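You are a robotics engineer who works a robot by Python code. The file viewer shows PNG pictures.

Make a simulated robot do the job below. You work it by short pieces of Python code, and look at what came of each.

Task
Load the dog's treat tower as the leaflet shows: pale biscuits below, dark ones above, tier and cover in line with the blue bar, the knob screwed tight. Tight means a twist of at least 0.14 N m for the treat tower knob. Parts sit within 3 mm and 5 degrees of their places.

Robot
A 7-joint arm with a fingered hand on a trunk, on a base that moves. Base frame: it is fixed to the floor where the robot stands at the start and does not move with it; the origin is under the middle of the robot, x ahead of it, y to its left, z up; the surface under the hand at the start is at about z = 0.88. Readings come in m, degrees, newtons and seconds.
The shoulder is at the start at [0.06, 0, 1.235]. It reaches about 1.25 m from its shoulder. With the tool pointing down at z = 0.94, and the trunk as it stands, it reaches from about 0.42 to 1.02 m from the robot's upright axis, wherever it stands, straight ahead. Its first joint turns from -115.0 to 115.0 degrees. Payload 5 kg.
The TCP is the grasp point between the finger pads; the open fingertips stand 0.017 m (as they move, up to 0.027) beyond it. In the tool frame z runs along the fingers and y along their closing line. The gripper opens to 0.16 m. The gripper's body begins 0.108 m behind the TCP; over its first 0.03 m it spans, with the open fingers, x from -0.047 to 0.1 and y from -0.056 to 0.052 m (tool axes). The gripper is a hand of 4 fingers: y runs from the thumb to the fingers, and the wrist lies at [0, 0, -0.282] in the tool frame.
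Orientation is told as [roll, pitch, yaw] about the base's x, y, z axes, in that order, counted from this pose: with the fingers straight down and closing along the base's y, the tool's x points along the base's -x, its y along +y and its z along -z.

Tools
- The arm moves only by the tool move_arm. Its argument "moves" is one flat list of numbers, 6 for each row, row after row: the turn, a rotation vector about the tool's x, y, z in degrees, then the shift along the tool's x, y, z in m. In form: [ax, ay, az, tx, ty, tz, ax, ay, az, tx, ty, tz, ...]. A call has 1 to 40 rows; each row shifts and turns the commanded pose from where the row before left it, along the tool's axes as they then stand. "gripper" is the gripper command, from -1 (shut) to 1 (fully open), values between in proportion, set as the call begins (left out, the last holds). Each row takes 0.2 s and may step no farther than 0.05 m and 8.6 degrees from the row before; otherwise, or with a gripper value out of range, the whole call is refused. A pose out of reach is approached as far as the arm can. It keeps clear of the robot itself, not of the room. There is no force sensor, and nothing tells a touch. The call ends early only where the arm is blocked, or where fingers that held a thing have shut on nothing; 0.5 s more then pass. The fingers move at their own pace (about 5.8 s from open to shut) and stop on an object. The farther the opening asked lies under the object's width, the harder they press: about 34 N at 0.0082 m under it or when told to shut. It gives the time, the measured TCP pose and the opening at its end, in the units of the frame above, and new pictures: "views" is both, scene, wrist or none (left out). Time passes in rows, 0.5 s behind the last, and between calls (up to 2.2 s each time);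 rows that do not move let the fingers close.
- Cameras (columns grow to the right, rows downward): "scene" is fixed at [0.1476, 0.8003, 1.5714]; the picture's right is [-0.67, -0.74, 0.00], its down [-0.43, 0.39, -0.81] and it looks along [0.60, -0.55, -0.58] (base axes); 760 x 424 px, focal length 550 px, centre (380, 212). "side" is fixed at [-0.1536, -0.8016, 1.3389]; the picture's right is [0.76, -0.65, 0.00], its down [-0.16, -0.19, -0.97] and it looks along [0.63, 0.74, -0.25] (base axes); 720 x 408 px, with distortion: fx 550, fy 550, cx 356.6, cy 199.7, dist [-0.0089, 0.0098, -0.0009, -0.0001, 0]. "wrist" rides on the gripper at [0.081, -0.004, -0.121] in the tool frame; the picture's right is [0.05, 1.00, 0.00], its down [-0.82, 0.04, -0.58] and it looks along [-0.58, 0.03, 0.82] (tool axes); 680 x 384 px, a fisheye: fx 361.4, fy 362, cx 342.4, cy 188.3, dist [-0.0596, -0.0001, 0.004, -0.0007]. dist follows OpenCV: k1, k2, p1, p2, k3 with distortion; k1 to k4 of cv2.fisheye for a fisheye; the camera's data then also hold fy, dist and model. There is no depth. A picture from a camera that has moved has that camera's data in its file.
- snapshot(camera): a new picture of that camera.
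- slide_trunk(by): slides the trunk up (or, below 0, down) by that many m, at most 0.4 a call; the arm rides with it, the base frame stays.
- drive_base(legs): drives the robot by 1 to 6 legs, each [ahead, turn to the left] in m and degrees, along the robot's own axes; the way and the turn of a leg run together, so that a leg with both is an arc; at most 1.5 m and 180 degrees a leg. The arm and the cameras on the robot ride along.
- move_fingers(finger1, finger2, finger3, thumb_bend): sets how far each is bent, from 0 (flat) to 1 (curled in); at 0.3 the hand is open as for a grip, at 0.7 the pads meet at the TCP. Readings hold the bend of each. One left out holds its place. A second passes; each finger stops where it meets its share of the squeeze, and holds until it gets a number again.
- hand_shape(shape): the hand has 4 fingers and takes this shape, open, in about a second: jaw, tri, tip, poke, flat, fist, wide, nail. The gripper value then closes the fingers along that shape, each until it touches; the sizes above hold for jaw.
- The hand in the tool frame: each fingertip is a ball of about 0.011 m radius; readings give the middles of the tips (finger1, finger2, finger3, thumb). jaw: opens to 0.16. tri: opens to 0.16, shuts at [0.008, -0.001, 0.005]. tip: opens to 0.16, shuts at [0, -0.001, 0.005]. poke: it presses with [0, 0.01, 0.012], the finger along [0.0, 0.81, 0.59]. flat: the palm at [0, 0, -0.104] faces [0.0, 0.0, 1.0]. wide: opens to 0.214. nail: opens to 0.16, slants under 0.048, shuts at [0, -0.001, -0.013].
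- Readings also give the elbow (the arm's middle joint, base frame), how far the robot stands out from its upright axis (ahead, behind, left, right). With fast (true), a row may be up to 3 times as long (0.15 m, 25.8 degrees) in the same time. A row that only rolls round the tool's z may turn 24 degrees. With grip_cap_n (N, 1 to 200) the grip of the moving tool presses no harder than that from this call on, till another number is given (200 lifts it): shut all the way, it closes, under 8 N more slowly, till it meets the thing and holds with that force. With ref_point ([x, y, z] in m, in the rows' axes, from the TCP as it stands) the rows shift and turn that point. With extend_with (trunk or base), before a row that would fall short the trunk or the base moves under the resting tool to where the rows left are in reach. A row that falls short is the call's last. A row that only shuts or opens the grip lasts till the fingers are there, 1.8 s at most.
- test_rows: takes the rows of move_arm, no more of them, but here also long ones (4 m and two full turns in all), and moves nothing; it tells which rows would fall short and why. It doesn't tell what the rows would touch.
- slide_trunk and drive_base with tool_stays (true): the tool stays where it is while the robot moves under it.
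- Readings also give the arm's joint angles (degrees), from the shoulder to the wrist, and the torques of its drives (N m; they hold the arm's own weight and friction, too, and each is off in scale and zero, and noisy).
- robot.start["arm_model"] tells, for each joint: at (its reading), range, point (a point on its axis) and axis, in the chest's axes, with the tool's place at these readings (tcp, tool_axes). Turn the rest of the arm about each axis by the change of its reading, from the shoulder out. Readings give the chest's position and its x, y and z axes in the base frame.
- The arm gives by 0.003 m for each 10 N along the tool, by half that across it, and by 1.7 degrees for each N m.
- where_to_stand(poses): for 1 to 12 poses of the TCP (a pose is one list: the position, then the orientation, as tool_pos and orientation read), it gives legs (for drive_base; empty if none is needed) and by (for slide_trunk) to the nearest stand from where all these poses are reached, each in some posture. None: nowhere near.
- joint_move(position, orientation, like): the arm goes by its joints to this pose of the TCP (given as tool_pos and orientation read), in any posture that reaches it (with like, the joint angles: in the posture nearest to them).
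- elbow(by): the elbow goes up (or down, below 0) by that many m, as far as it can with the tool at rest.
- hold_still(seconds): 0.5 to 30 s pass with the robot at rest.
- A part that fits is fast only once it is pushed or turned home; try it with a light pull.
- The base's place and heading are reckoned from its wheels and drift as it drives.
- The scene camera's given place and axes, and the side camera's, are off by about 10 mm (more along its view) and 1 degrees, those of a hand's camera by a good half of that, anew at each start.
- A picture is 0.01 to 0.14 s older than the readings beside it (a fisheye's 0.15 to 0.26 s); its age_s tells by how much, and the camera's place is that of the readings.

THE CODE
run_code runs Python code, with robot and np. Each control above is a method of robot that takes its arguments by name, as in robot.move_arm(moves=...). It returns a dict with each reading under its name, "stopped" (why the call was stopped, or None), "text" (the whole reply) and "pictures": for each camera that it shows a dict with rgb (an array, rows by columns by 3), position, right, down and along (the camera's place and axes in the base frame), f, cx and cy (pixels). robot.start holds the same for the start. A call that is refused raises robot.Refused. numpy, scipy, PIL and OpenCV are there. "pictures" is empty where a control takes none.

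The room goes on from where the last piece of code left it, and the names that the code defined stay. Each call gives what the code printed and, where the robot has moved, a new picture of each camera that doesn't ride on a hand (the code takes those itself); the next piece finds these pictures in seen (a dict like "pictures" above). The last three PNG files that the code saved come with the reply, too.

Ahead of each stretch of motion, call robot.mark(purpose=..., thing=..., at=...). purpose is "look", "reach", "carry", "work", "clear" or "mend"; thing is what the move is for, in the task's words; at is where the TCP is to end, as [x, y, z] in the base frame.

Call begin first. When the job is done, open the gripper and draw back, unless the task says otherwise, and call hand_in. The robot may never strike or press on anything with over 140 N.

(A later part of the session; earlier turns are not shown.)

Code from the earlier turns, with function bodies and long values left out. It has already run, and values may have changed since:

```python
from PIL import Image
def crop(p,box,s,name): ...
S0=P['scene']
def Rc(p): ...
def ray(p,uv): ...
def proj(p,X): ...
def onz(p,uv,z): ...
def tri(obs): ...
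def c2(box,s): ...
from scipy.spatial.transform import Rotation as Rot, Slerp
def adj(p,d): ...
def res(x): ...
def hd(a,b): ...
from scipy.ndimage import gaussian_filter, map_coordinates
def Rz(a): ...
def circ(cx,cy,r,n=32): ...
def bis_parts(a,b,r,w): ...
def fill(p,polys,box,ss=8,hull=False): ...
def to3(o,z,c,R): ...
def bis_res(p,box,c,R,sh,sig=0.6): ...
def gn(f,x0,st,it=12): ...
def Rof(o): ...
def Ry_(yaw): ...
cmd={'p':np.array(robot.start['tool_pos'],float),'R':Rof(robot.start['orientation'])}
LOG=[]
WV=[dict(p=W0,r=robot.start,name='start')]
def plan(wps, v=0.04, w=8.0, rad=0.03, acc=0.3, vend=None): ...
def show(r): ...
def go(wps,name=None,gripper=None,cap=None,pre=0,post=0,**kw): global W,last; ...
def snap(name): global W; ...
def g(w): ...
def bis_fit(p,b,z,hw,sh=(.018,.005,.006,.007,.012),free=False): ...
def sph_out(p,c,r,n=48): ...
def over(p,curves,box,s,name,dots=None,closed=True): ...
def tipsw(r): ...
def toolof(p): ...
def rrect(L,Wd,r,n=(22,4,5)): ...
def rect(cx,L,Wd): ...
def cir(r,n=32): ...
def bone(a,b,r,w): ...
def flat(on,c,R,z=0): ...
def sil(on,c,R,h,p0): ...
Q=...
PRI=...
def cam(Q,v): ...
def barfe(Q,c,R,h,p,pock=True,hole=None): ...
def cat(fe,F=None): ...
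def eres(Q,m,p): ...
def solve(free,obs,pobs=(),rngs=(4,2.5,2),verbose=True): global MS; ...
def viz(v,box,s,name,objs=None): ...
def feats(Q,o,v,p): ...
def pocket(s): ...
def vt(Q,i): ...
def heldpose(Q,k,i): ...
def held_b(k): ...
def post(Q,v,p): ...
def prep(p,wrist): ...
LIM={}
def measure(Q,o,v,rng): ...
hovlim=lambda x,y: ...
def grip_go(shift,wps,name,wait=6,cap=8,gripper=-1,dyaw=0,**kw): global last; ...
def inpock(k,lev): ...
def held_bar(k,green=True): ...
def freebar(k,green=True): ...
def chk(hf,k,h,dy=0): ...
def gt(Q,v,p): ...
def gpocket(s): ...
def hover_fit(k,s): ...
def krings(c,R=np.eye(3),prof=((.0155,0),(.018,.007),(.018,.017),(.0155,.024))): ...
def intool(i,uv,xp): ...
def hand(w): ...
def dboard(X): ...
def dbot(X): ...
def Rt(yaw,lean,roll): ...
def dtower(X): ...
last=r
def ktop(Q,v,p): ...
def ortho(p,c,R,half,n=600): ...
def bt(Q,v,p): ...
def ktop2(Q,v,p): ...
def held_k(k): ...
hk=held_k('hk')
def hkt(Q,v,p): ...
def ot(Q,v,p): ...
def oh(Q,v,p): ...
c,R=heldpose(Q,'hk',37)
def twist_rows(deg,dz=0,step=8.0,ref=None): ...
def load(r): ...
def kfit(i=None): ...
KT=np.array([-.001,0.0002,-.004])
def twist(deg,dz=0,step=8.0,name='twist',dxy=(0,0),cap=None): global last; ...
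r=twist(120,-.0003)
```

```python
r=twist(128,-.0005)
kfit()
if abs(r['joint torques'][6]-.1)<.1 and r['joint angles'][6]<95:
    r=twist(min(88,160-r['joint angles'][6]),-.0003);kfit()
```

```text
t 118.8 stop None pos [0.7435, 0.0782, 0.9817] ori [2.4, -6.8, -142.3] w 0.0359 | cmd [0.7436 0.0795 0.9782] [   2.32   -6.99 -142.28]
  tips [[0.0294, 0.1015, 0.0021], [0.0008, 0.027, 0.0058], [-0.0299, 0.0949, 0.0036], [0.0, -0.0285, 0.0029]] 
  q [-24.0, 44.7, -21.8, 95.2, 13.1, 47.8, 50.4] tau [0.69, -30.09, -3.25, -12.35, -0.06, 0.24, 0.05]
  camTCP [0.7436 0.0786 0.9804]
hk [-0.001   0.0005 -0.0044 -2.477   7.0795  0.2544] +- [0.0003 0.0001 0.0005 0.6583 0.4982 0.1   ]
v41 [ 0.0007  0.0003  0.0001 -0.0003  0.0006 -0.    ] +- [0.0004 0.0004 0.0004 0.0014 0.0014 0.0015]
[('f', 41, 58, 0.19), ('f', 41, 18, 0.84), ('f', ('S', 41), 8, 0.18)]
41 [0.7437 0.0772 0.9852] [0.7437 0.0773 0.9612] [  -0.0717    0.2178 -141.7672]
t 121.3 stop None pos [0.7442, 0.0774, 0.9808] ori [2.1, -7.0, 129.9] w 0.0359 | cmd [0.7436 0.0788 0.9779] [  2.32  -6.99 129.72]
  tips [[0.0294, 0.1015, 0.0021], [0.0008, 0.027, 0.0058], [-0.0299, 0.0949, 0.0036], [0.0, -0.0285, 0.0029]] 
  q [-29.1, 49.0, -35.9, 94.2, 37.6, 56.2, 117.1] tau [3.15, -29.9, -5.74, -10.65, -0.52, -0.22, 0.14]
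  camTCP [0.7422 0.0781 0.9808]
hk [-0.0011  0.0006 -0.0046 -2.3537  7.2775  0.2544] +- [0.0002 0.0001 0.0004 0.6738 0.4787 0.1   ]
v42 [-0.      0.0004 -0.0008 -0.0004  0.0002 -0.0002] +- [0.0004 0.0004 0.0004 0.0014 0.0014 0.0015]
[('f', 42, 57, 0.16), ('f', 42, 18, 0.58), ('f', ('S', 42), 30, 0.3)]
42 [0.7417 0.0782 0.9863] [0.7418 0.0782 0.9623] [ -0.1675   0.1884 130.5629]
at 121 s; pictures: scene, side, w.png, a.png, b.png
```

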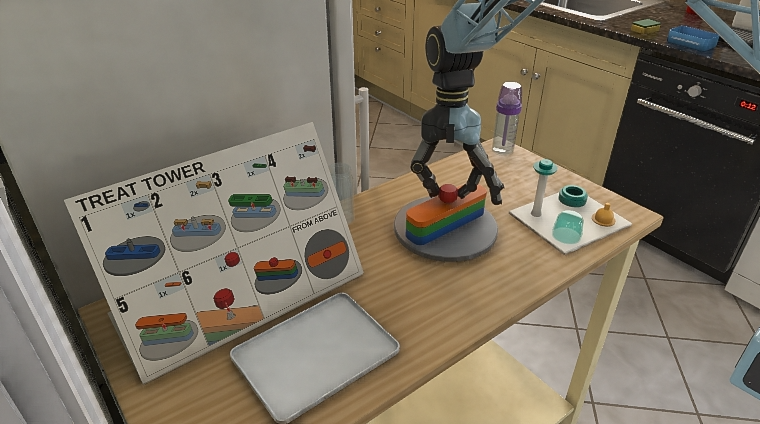

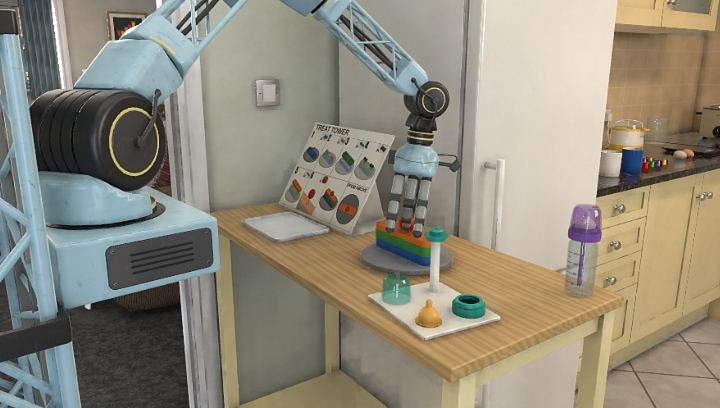

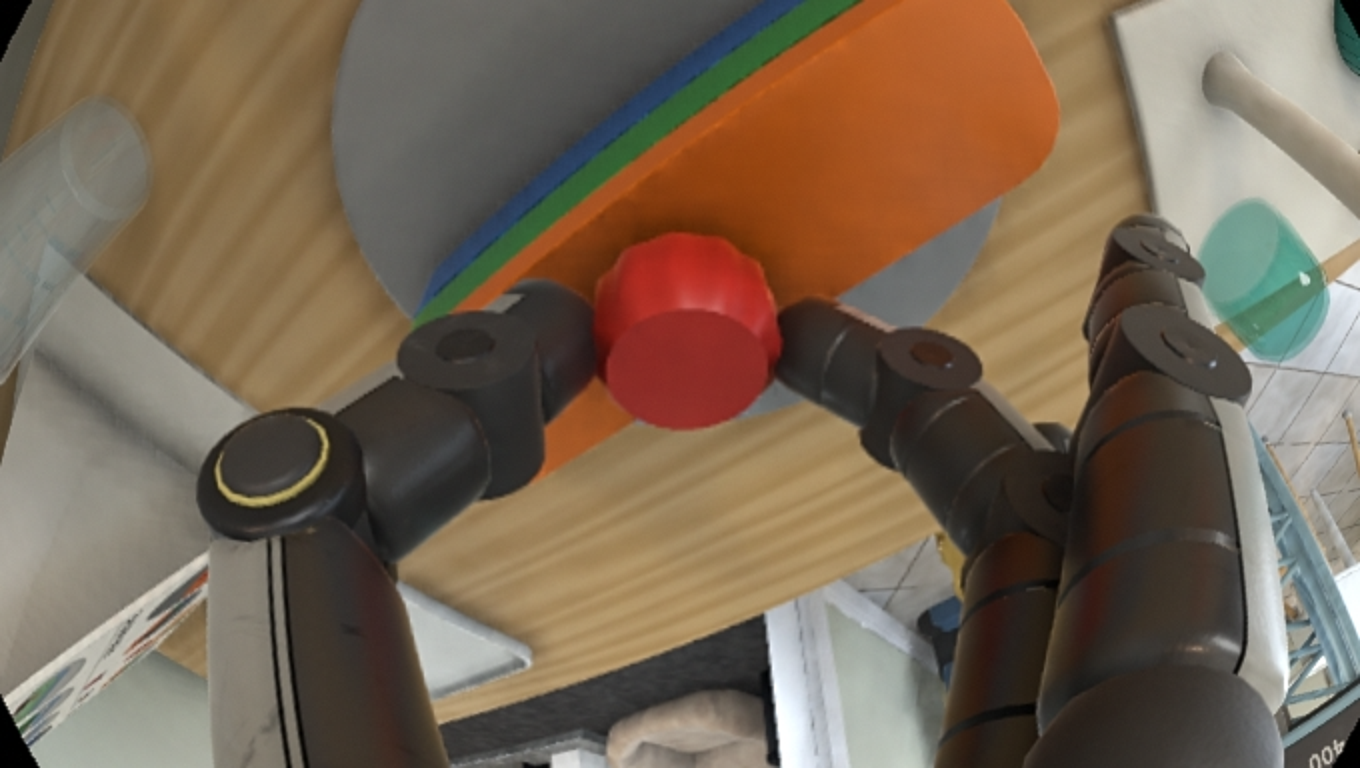

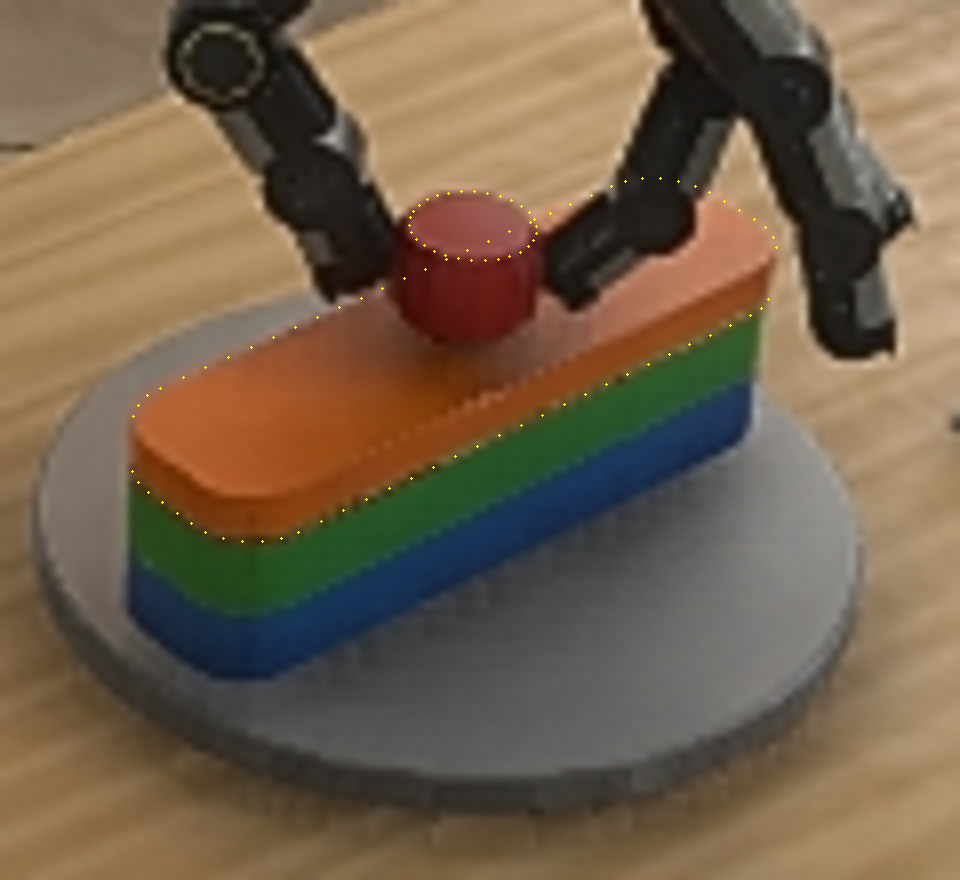

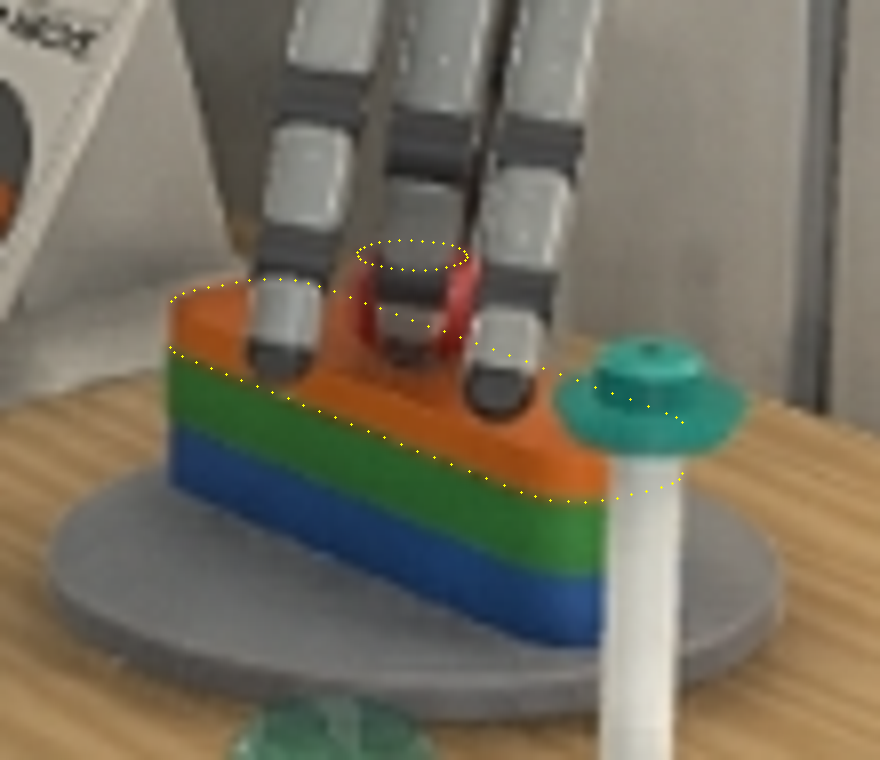

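```python
Q['kz']=np.array([0.,.986])
def kS(Q,v,p):
    c=np.r_[Q['tower'][:2],Q['kz'][1]]+Q['kz'][0]*S0['right'];return [flat(cir(.0161,40),c,np.eye(3))]
def kSb(Q,v,p):
    c=np.r_[Q['tower'][:2],Q['kz'][1]-.0217]+Q['kz'][0]*S0['right'];X,T=flat(cir(.0194,48),c,np.eye(3));return [(X[11:25],T[11:25])]
def kheight(i):
    solve(['kz'],[(kS,('S',i))],rngs=(2,1.5,1.5),verbose=False);a=Q['kz'].copy()
    solve(['kz'],[(kSb,('S',i))],rngs=(2,1.5,1.5),verbose=False);print(i,a,Q['kz']);Q['kz']=a
for i in range(38,43):kheight(i)
Image.fromarray(np.concatenate([np.array(Image.fromarray(WV[i]['S']['rgb']).crop((432,176,466,210)).resize((340,340),Image.BICUBIC)) for i in range(38,43)],1)).save('a.png')
crop(WV[19]['p'],(0,90,90,170),10,'b.png');crop(WV[2]['p'],(10,130,120,300),7,'c.png')
for d in(50,60,70,80):print(d,robot.test_rows(moves=[float(v) for v in twist_rows(d,0)[0].ravel()])['text'].split('\n')[0])
```

```text
38 [0.0001 0.9869] [-0.      0.9863]
39 [0.0001 0.9869] [-0.0002  0.9861]
40 [-0.      0.9861] [-0.0008  0.9859]
41 [-0.0005  0.9864] [-0.0042  0.9904]
42 [-0.0002  0.9854] [-0.0003  0.9836]
50 every row is in reach
60 every row is in reach
70 every row is in reach
80 every row is in reach
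at 121 s; pictures: scene, side, a.png, b.png, c.png
```

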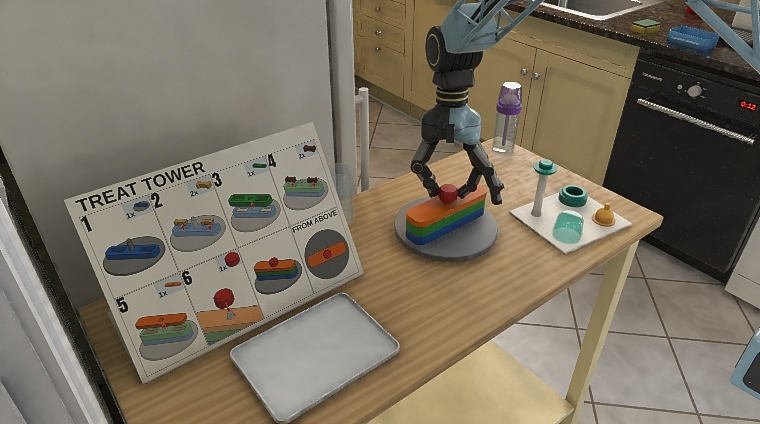

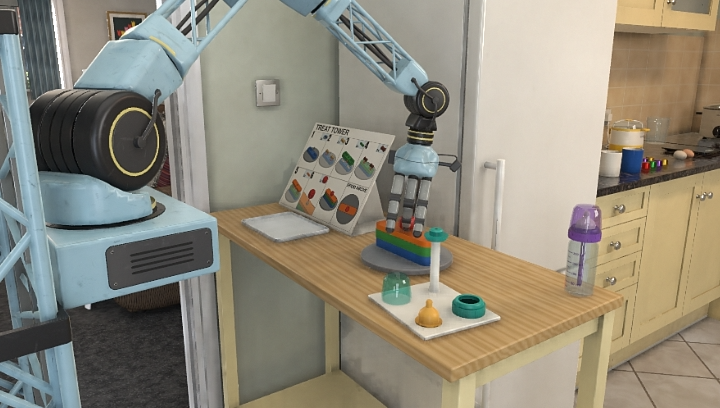

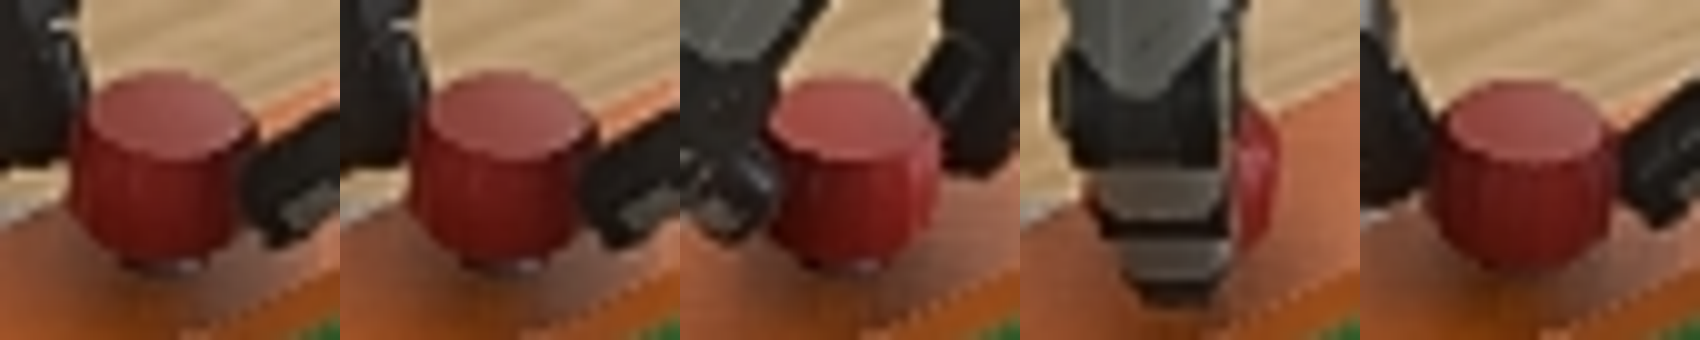

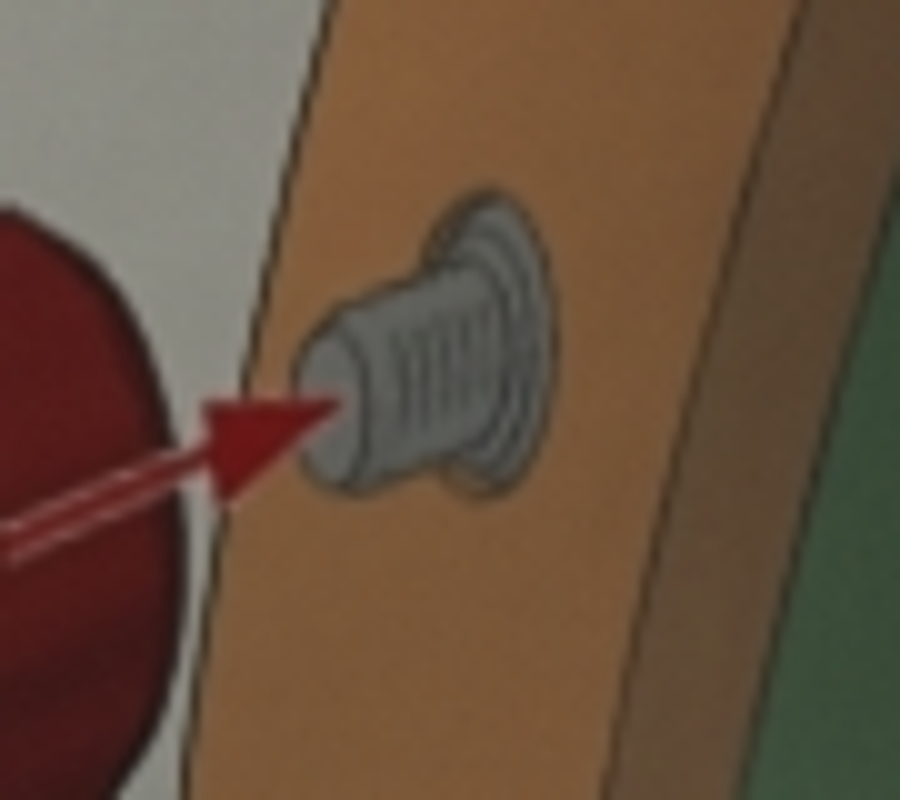

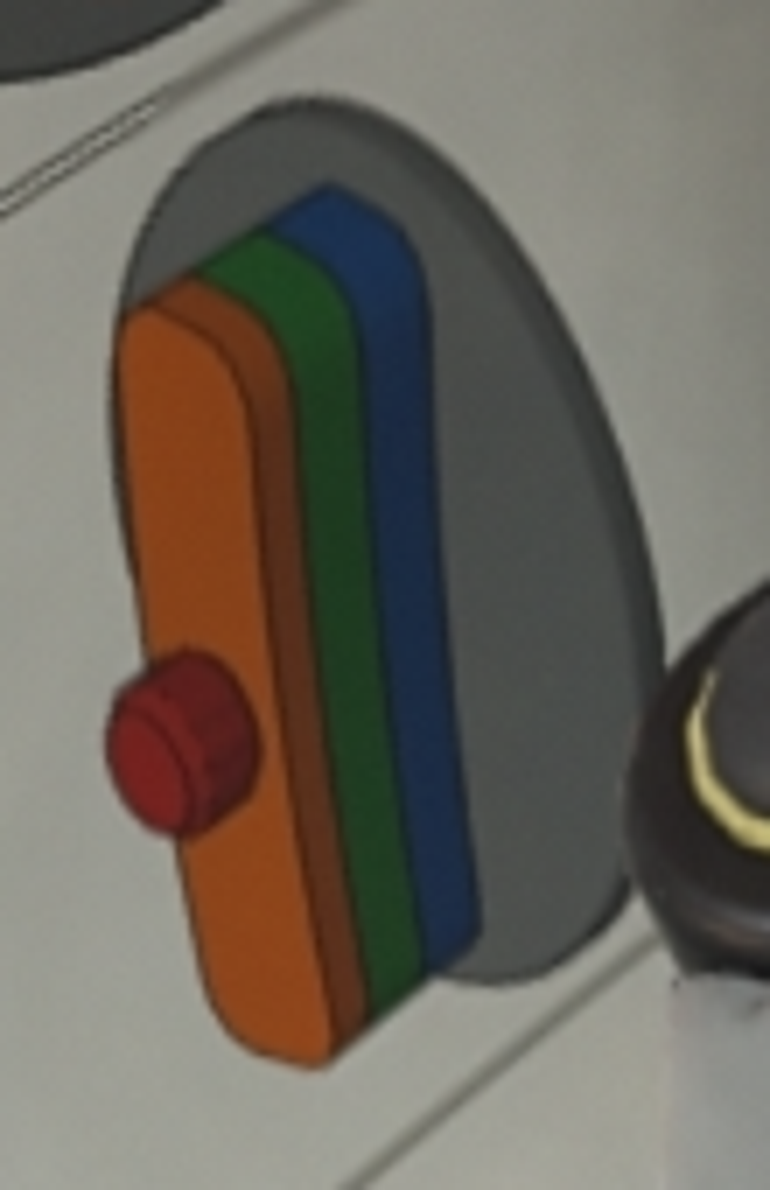

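```python
robot.mark(purpose='work',thing='red knob',at=list(cmd['p']))
r=twist(32,+.0018)
AX=(cmd['p']+cmd['R']@KT)[:2];print(AX)
def roll_rows(deg,dz=0,mx=22.):
    n=int(np.ceil(abs(deg)/mx+1)) if abs(deg)>mx else 2
    wv=np.ones(n);wv[0]=wv[-1]=.5;wv/=wv.sum()
    return np.array([[0,0,deg*a,0,0,-dz*a] for a in wv])
def run(rows,name,**kw):
    global last
    r=robot.move_arm(moves=[float(v) for v in np.array(rows).ravel()],**kw)
    for row in rows: cmd['p']=cmd['p']+cmd['R']@row[3:];cmd['R']=cmd['R']@Rot.from_rotvec(row[:3],degrees=True).as_matrix()
    last=r;LOG.append(r);show(r)
    if r['stopped']:print(r['text'])
    snap(name);print('  camTCP',toolof(W)[0],len(WV)-1);return r
R2=Ry_(98+4);p2=np.r_[AX,.9847-.0035]
row=np.r_[np.degrees(Rot.from_matrix(cmd['R'].T@R2).as_rotvec()),cmd['R'].T@(p2-cmd['p'])];print(row,np.linalg.norm(row[:3]))
rows=np.r_[np.zeros((1,6)),[row],roll_rows(-356)]
tr=robot.test_rows(moves=[float(v) for v in rows.ravel()])['text'];print(tr)
assert tr.startswith('every row')
r=run(rows,'rewound',gripper=g(0.052))
kheight(len(WV)-2);kheight(len(WV)-1)
Q['hk']=np.array([0,0,-.003,0,0,0.]);PRI['hk']=(Q['hk'].copy(),[.003,.003,.003,.4,.4,.1]);kfit()
```

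```text
t 122.4 stop None pos [0.7439, 0.0772, 0.981] ori [2.4, -7.1, 97.6] w 0.0359 | cmd [0.7434 0.0787 0.9797] [ 2.32 -6.99 97.72]
  tips [[0.0294, 0.1015, 0.0021], [0.0008, 0.027, 0.0058], [-0.0299, 0.0949, 0.0036], [0.0, -0.0285, 0.0029]] 
  q [-32.1, 49.5, -41.4, 97.0, 46.7, 55.8, 141.8] tau [2.36, -31.03, -6.86, -10.12, -0.32, 0.46, 0.04]
  camTCP [0.7445 0.0777 0.9807]
[0.7433 0.0792]
[ 2.0519  7.0765 -4.135  -0.0007  0.0001 -0.0014] 8.448985885469764
every row is in reach
fingertips at the last pose, as now bent (base frame): [[0.647, 0.033, 0.98], [0.717, 0.073, 0.976], [0.645, 0.093, 0.978], [0.772, 0.081, 0.979]]
t 128.1 stop None pos [0.7441, 0.0767, 0.9822] ori [-0.1, 0.2, 98.2] w 0.0531 | cmd [0.7433 0.0792 0.9812] [ 0. -0. 98.]
  tips [[0.0304, 0.1255, -0.014], [0.0005, 0.0358, 0.0061], [-0.03, 0.1222, -0.0127], [-0.0002, -0.0392, 0.0043]] 
  q [22.1, 47.9, 40.7, 99.2, -40.6, 48.6, -150.8] tau [0.32, -30.48, 6.42, -11.99, 0.03, 0.38, 0.06]
  camTCP [0.7448 0.0771 0.982 ] 44
43 [-0.0002  0.9852] [-0.0005  0.9839]
44 [-0.0005  0.9852] [-0.0003  0.9841]
hk [-0.0007  0.0002 -0.0035 -0.0191  0.0855 -0.    ] +- [0.0002 0.0001 0.0004 0.3542 0.3266 0.1   ]
v44 [ 0.0012 -0.0001  0.0002  0.0004  0.0003  0.0013] +- [0.0003 0.0004 0.0004 0.0013 0.0013 0.0013]
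[('f', 44, 55, 0.26), ('f', 44, 51, 0.2), ('f', ('S', 44), 30, 0.12)]
44 [0.7434 0.0775 0.9852] [0.7434 0.0774 0.9612] [-0.0324  0.2659 98.1171]
at 128 s; pictures: scene, side, w.png, a.png, b.png
```

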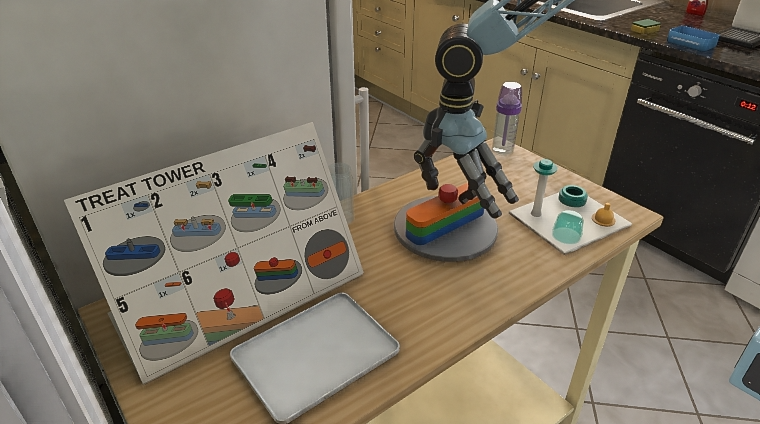

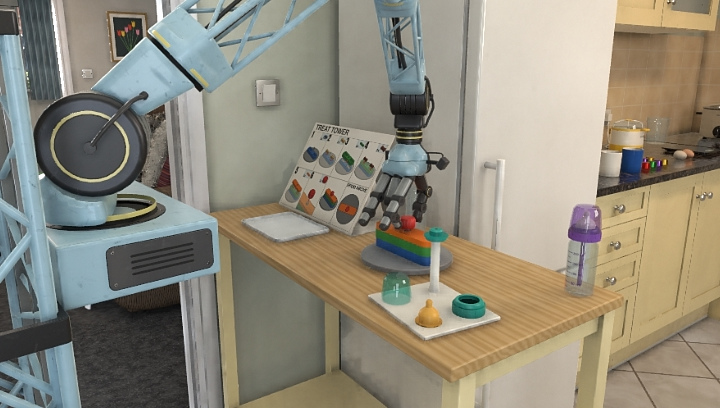

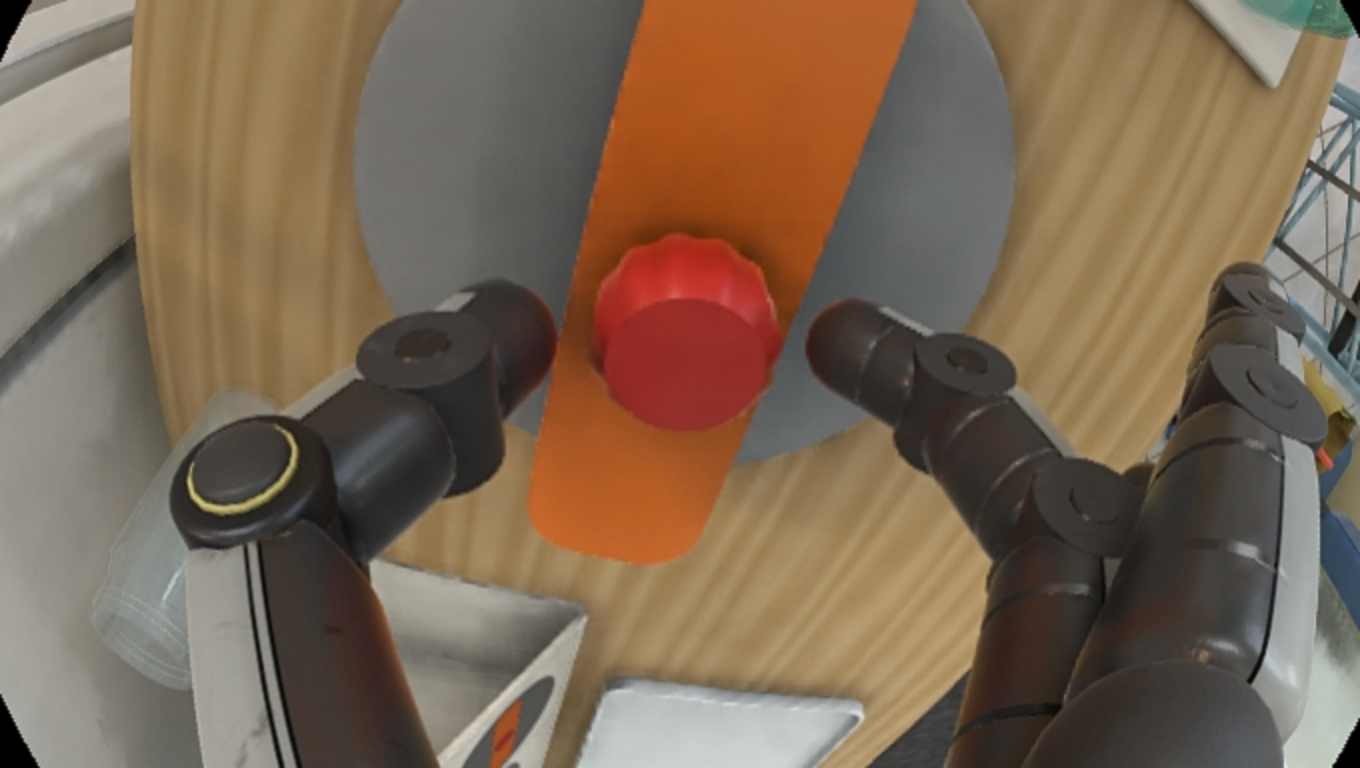

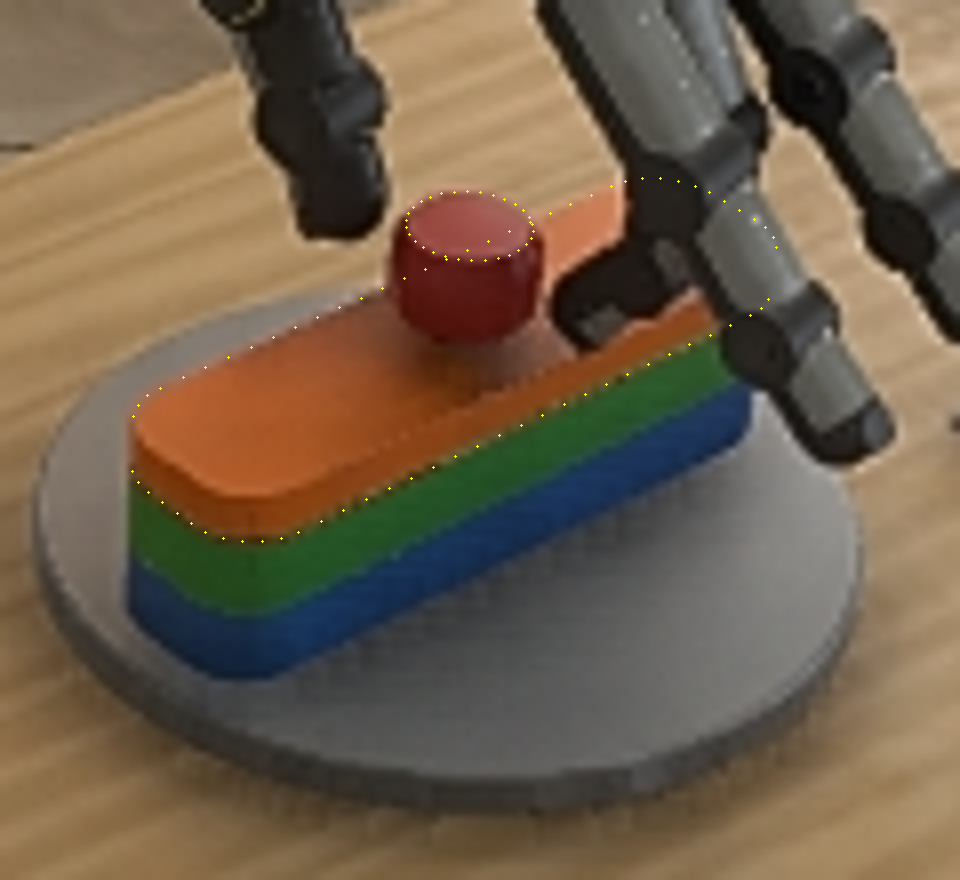

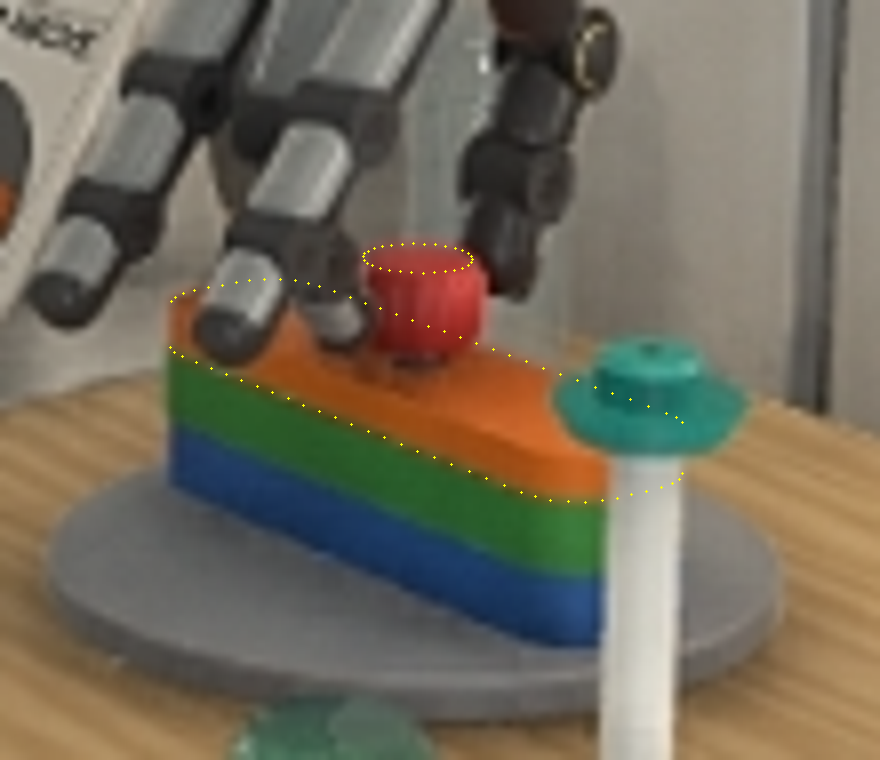

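```python
def ribphase(i):
    p=cam(Q,i);c,R=heldpose(Q,'hk',i);I=p['rgb'].astype(float);ratio=(I[...,1]-I[...,2])/(I[...,0]+1)
    A=np.radians(np.arange(130,231,1.));rs=np.arange(.015,.024,.0001);out=[]
    for a in A:
        u=proj(p,c+np.c_[rs*np.cos(a),rs*np.sin(a),0*rs-.0217]@R.T)-.5;v=map_coordinates(ratio,[u[:,1],u[:,0]],order=1)
        lo,hi=np.median(v[:15]),np.median(v[-15:]);out.append(rs[0]+.0001*np.clip((hi-v)/(hi-lo),0,1).sum())
    M=np.c_[np.cos(12*A),np.sin(12*A),np.ones(len(A)),np.cos(A),np.sin(A)];k=np.linalg.lstsq(M,np.array(out),rcond=None)[0]
    return np.degrees(np.arctan2(k[1],k[0]))/12,np.hypot(k[0],k[1])
def mon(i=None):
    i=len(WV)-1 if i is None else i;cam(Q,i)
    solve(['hk'],[(hk,i)],rngs=(4,2),verbose=False)
    o=Q['ot'].copy();solve(['ot'],[(ot,('S',i)),(ot,('D',i))],rngs=(4,2,1.5),verbose=False);on=Q['ot'].copy();Q['ot']=o
    solve(['kz'],[(kS,('S',i))],rngs=(2,1.5,1.5),verbose=False)
    ph=ribphase(i);tau=WV[i]['r']['joint torques'][6]-.10
    print('  MON',i,'hk',Q['hk'][:3],'rib %.1f (%.4f)'%ph,'cover',on,'ktop S %.4f hand %.4f'%(Q['kz'][1],heldpose(Q,'hk',i)[0][2]),'tau %.2f'%tau)
    return abs(on[2]-84.9)<2 and abs(tau)<.11 and not WV[i]['r']['stopped']
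tt=np.array([a['joint torques'][6] for a in LOG]);print(tt.mean(),tt.std())
mon()
robot.mark(purpose='work',thing='red knob',at=list(cmd['p']-[0,0,.0018]))
r=run(np.r_[np.zeros((1,6)),roll_rows(180,-.0012)],'s2a',gripper=-1,grip_cap_n=12)
if mon():
    r=run(roll_rows(180,-.0009),'s2b');mon()
```

```text
0.10130434782608692 0.03959626111313904
  MON 44 hk [-0.0008  0.0002 -0.0034] rib 8.8 (0.0004) cover [ 0.7429  0.0769 84.6629] ktop S 0.9852 hand 0.9852 tau -0.04
t 131.7 stop None pos [0.7432, 0.0775, 0.9807] ori [-0.2, 0.1, -82.4] w 0.034 | cmd [0.7433 0.0792 0.98  ] [  0.   0. -82.]
  tips [[0.0296, 0.095, 0.006], [0.0003, 0.0281, 0.0061], [-0.0306, 0.0957, 0.0053], [-0.0004, -0.0287, 0.0044]] 
  q [-7.9, 40.4, -2.0, 99.3, 2.2, 40.4, -2.9] tau [2.25, -31.4, -0.68, -12.0, 0.02, 0.64, 0.1]
  camTCP [0.7432 0.0777 0.9803] 45
  MON 45 hk [-0.0001  0.0005 -0.0037] rib 9.6 (0.0003) cover [ 0.7431  0.0771 84.765 ] ktop S 0.9842 hand 0.9840 tau 0.00
t 134.0 stop None pos [0.7441, 0.0757, 0.9801] ori [-0.1, -0.1, 97.7] w 0.0338 | cmd [0.7433 0.0792 0.9791] [-0. -0. 98.]
  tips [[0.0296, 0.095, 0.006], [-0.0005, 0.0265, 0.0056], [-0.0306, 0.0957, 0.0053], [-0.0011, -0.0301, 0.0035]] 
  q [-37.4, 49.8, -44.7, 99.2, 44.4, 50.3, 145.1] tau [1.82, -31.12, -7.04, -13.18, 0.22, -0.29, 0.06]
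  camTCP [0.7438 0.0773 0.9805] 46
  MON 46 hk [-0.0004 -0.0001 -0.0031] rib 9.4 (0.0004) cover [ 0.7429  0.0771 84.6744] ktop S 0.9833 hand 0.9836 tau -0.04
at 134 s; pictures: scene, side, w.png
```

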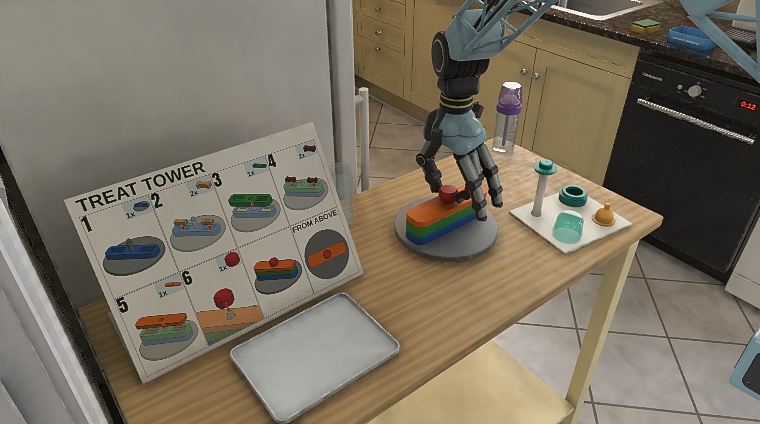

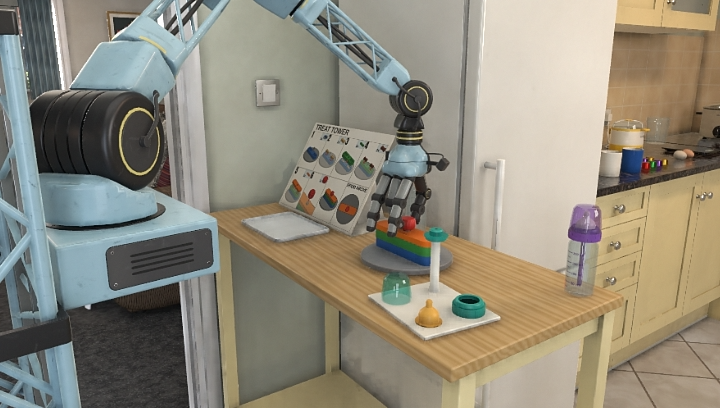

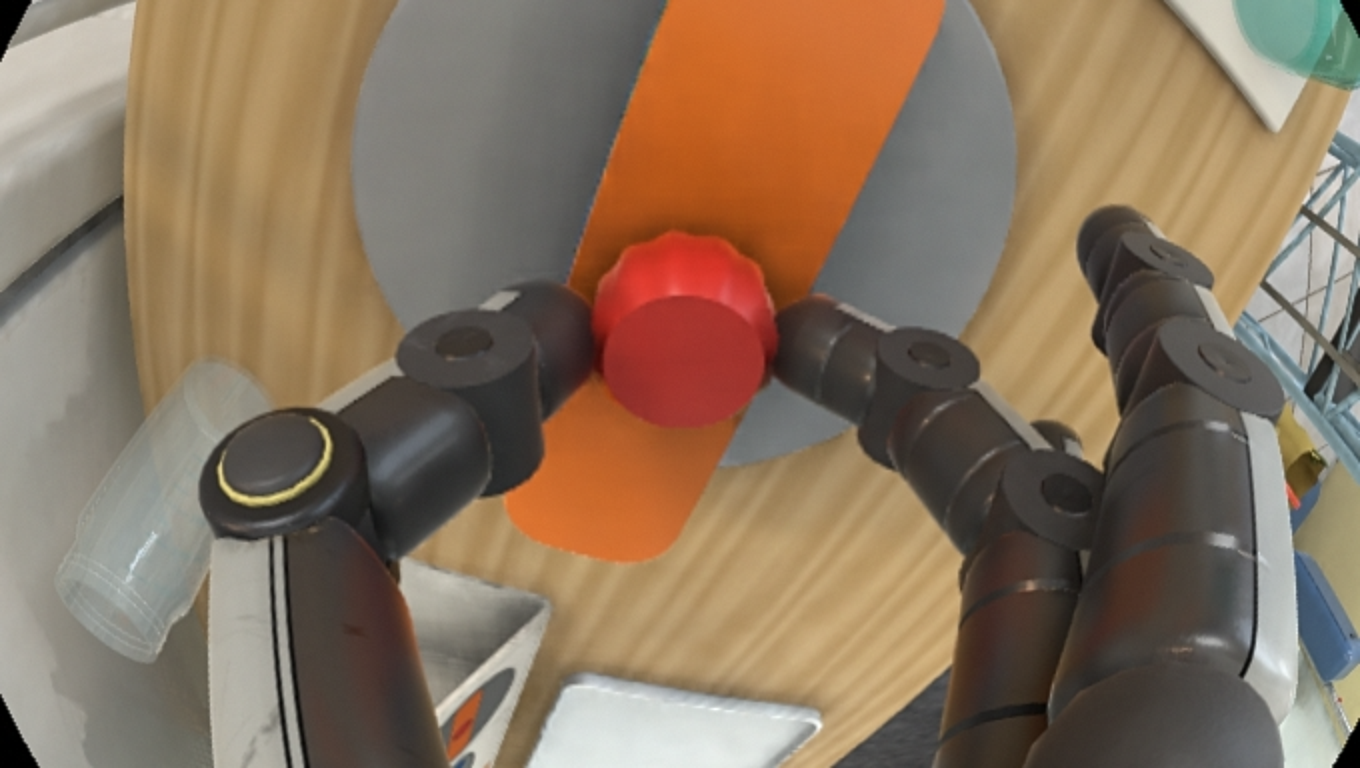

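```python
def stroke(n):
    robot.mark(purpose='work',thing='red knob',at=list(cmd['p']-[0,0,.00175]))
    r=run(np.r_[np.zeros((1,6)),roll_rows(-360,.0002)],'rew%d'%n,gripper=g(0.050))
    if r['stopped']:return False
    r=run(np.r_[np.zeros((1,6)),roll_rows(180,-.001)],'s%da'%n,gripper=-1)
    if not mon():return False
    r=run(roll_rows(180,-.0009),'s%db'%n);return mon()
ok=stroke(3) and stroke(4);print(ok)
i=len(WV)-1;viz(('S',i),(390,160,510,270),8,'a.png',[kS,ot]);viz(('D',i),(355,185,465,280),8,'b.png',[kS,ot])
```

```text
t 139.2 stop None pos [0.745, 0.0766, 0.9804] ori [0.0, 0.2, 98.5] w 0.0497 | cmd [0.7433 0.0792 0.9793] [ 0. -0. 98.]
  tips [[0.0291, 0.1255, -0.0148], [0.0003, 0.0357, 0.0059], [-0.0295, 0.1265, -0.0147], [0.0, -0.0382, 0.0035]] 
  q [22.2, 48.1, 40.9, 99.2, -40.8, 48.6, -151.0] tau [-0.21, -30.72, 5.73, -12.11, 0.2, 0.33, 0.2]
  camTCP [0.7443 0.0762 0.9816] 47
t 142.6 stop None pos [0.7435, 0.0777, 0.9791] ori [0.1, 0.2, -82.2] w 0.0348 | cmd [0.7433 0.0792 0.9783] [  0.   0. -82.]
  tips [[0.0303, 0.0948, 0.0061], [-0.0001, 0.0277, 0.0063], [-0.0299, 0.095, 0.0053], [-0.0005, -0.0296, 0.0041]] 
  q [-7.8, 40.5, -1.9, 99.3, 2.3, 40.1, -3.1] tau [2.5, -33.67, -1.05, -16.2, -0.35, -0.1, 0.09]
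  camTCP [0.743  0.0787 0.9794] 48
  MON 48 hk [-0.0007  0.0004 -0.0036] rib 9.4 (0.0003) cover [ 0.7431  0.0771 84.7504] ktop S 0.9825 hand 0.9830 tau -0.01
t 144.9 stop None pos [0.7436, 0.077, 0.9779] ori [0.0, -0.1, 97.8] w 0.0345 | cmd [0.7433 0.0792 0.9774] [ 0. -0. 98.]
  tips [[0.0303, 0.0948, 0.0061], [-0.0001, 0.0277, 0.0063], [-0.0299, 0.095, 0.0053], [0.0003, -0.0301, 0.0039]] 
  q [-37.6, 50.2, -44.9, 99.2, 44.9, 50.3, 144.8] tau [1.47, -31.53, -6.92, -10.29, -0.44, 0.55, 0.04]
  camTCP [0.7442 0.0762 0.9787] 49
  MON 49 hk [-0.001   0.0004 -0.0033] rib 10.3 (0.0003) cover [ 0.7429  0.077  84.6763] ktop S 0.9814 hand 0.9820 tau -0.06
t 150.1 stop None pos [0.7452, 0.0766, 0.9781] ori [-0.1, 0.1, 98.3] w 0.0491 | cmd [0.7433 0.0792 0.9776] [ 0. -0. 98.]
  tips [[0.0299, 0.1228, -0.0118], [0.0003, 0.0347, 0.0075], [-0.0294, 0.1238, -0.0151], [-0.0002, -0.0373, 0.0041]] 
  q [22.1, 48.4, 40.7, 99.2, -41.1, 48.3, -150.7] tau [-0.02, -31.21, 6.63, -12.27, 0.19, 0.32, 0.03]
  camTCP [0.7447 0.0768 0.9785] 50
t 153.6 stop None pos [0.7425, 0.0789, 0.977] ori [0.3, 0.2, -82.4] w 0.0344 | cmd [0.7433 0.0792 0.9766] [  0.   0. -82.]
  tips [[0.0308, 0.0962, 0.0037], [-0.0002, 0.0287, 0.0053], [-0.0301, 0.0953, 0.0043], [-0.0004, -0.0292, 0.0043]] 
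  q [-7.8, 40.7, -1.9, 99.6, 2.4, 39.5, -3.1] tau [2.65, -31.57, -1.74, -13.78, -0.39, 0.23, 0.12]
  camTCP [0.7439 0.0778 0.9771] 51
  MON 51 hk [-0.0004  0.0007 -0.0039] rib 11.4 (0.0004) cover [ 0.743   0.0771 84.8317] ktop S 0.9807 hand 0.9809 tau 0.02
t 155.9 stop None pos [0.7446, 0.0752, 0.9766] ori [-0.1, -0.1, 98.0] w 0.0339 | cmd [0.7433 0.0792 0.9757] [ 0. -0. 98.]
  tips [[0.0298, 0.094, 0.0048], [-0.0001, 0.0271, 0.0061], [-0.0298, 0.0948, 0.005], [0.0001, -0.0305, 0.0042]] 
  q [-37.6, 50.3, -45.1, 99.3, 45.3, 50.2, 144.2] tau [-1.65, -32.47, -5.8, -12.49, 0.68, 0.52, 0.25]
  camTCP [0.7443 0.0754 0.9776] 52
  MON 52 hk [-0.0021  0.0002 -0.003 ] rib 14.9 (0.0005) cover [ 0.7431  0.0769 84.7701] ktop S 0.9800 hand 0.9806 tau 0.15
False
at 156 s; pictures: scene, side, w.png, a.png, b.png
```

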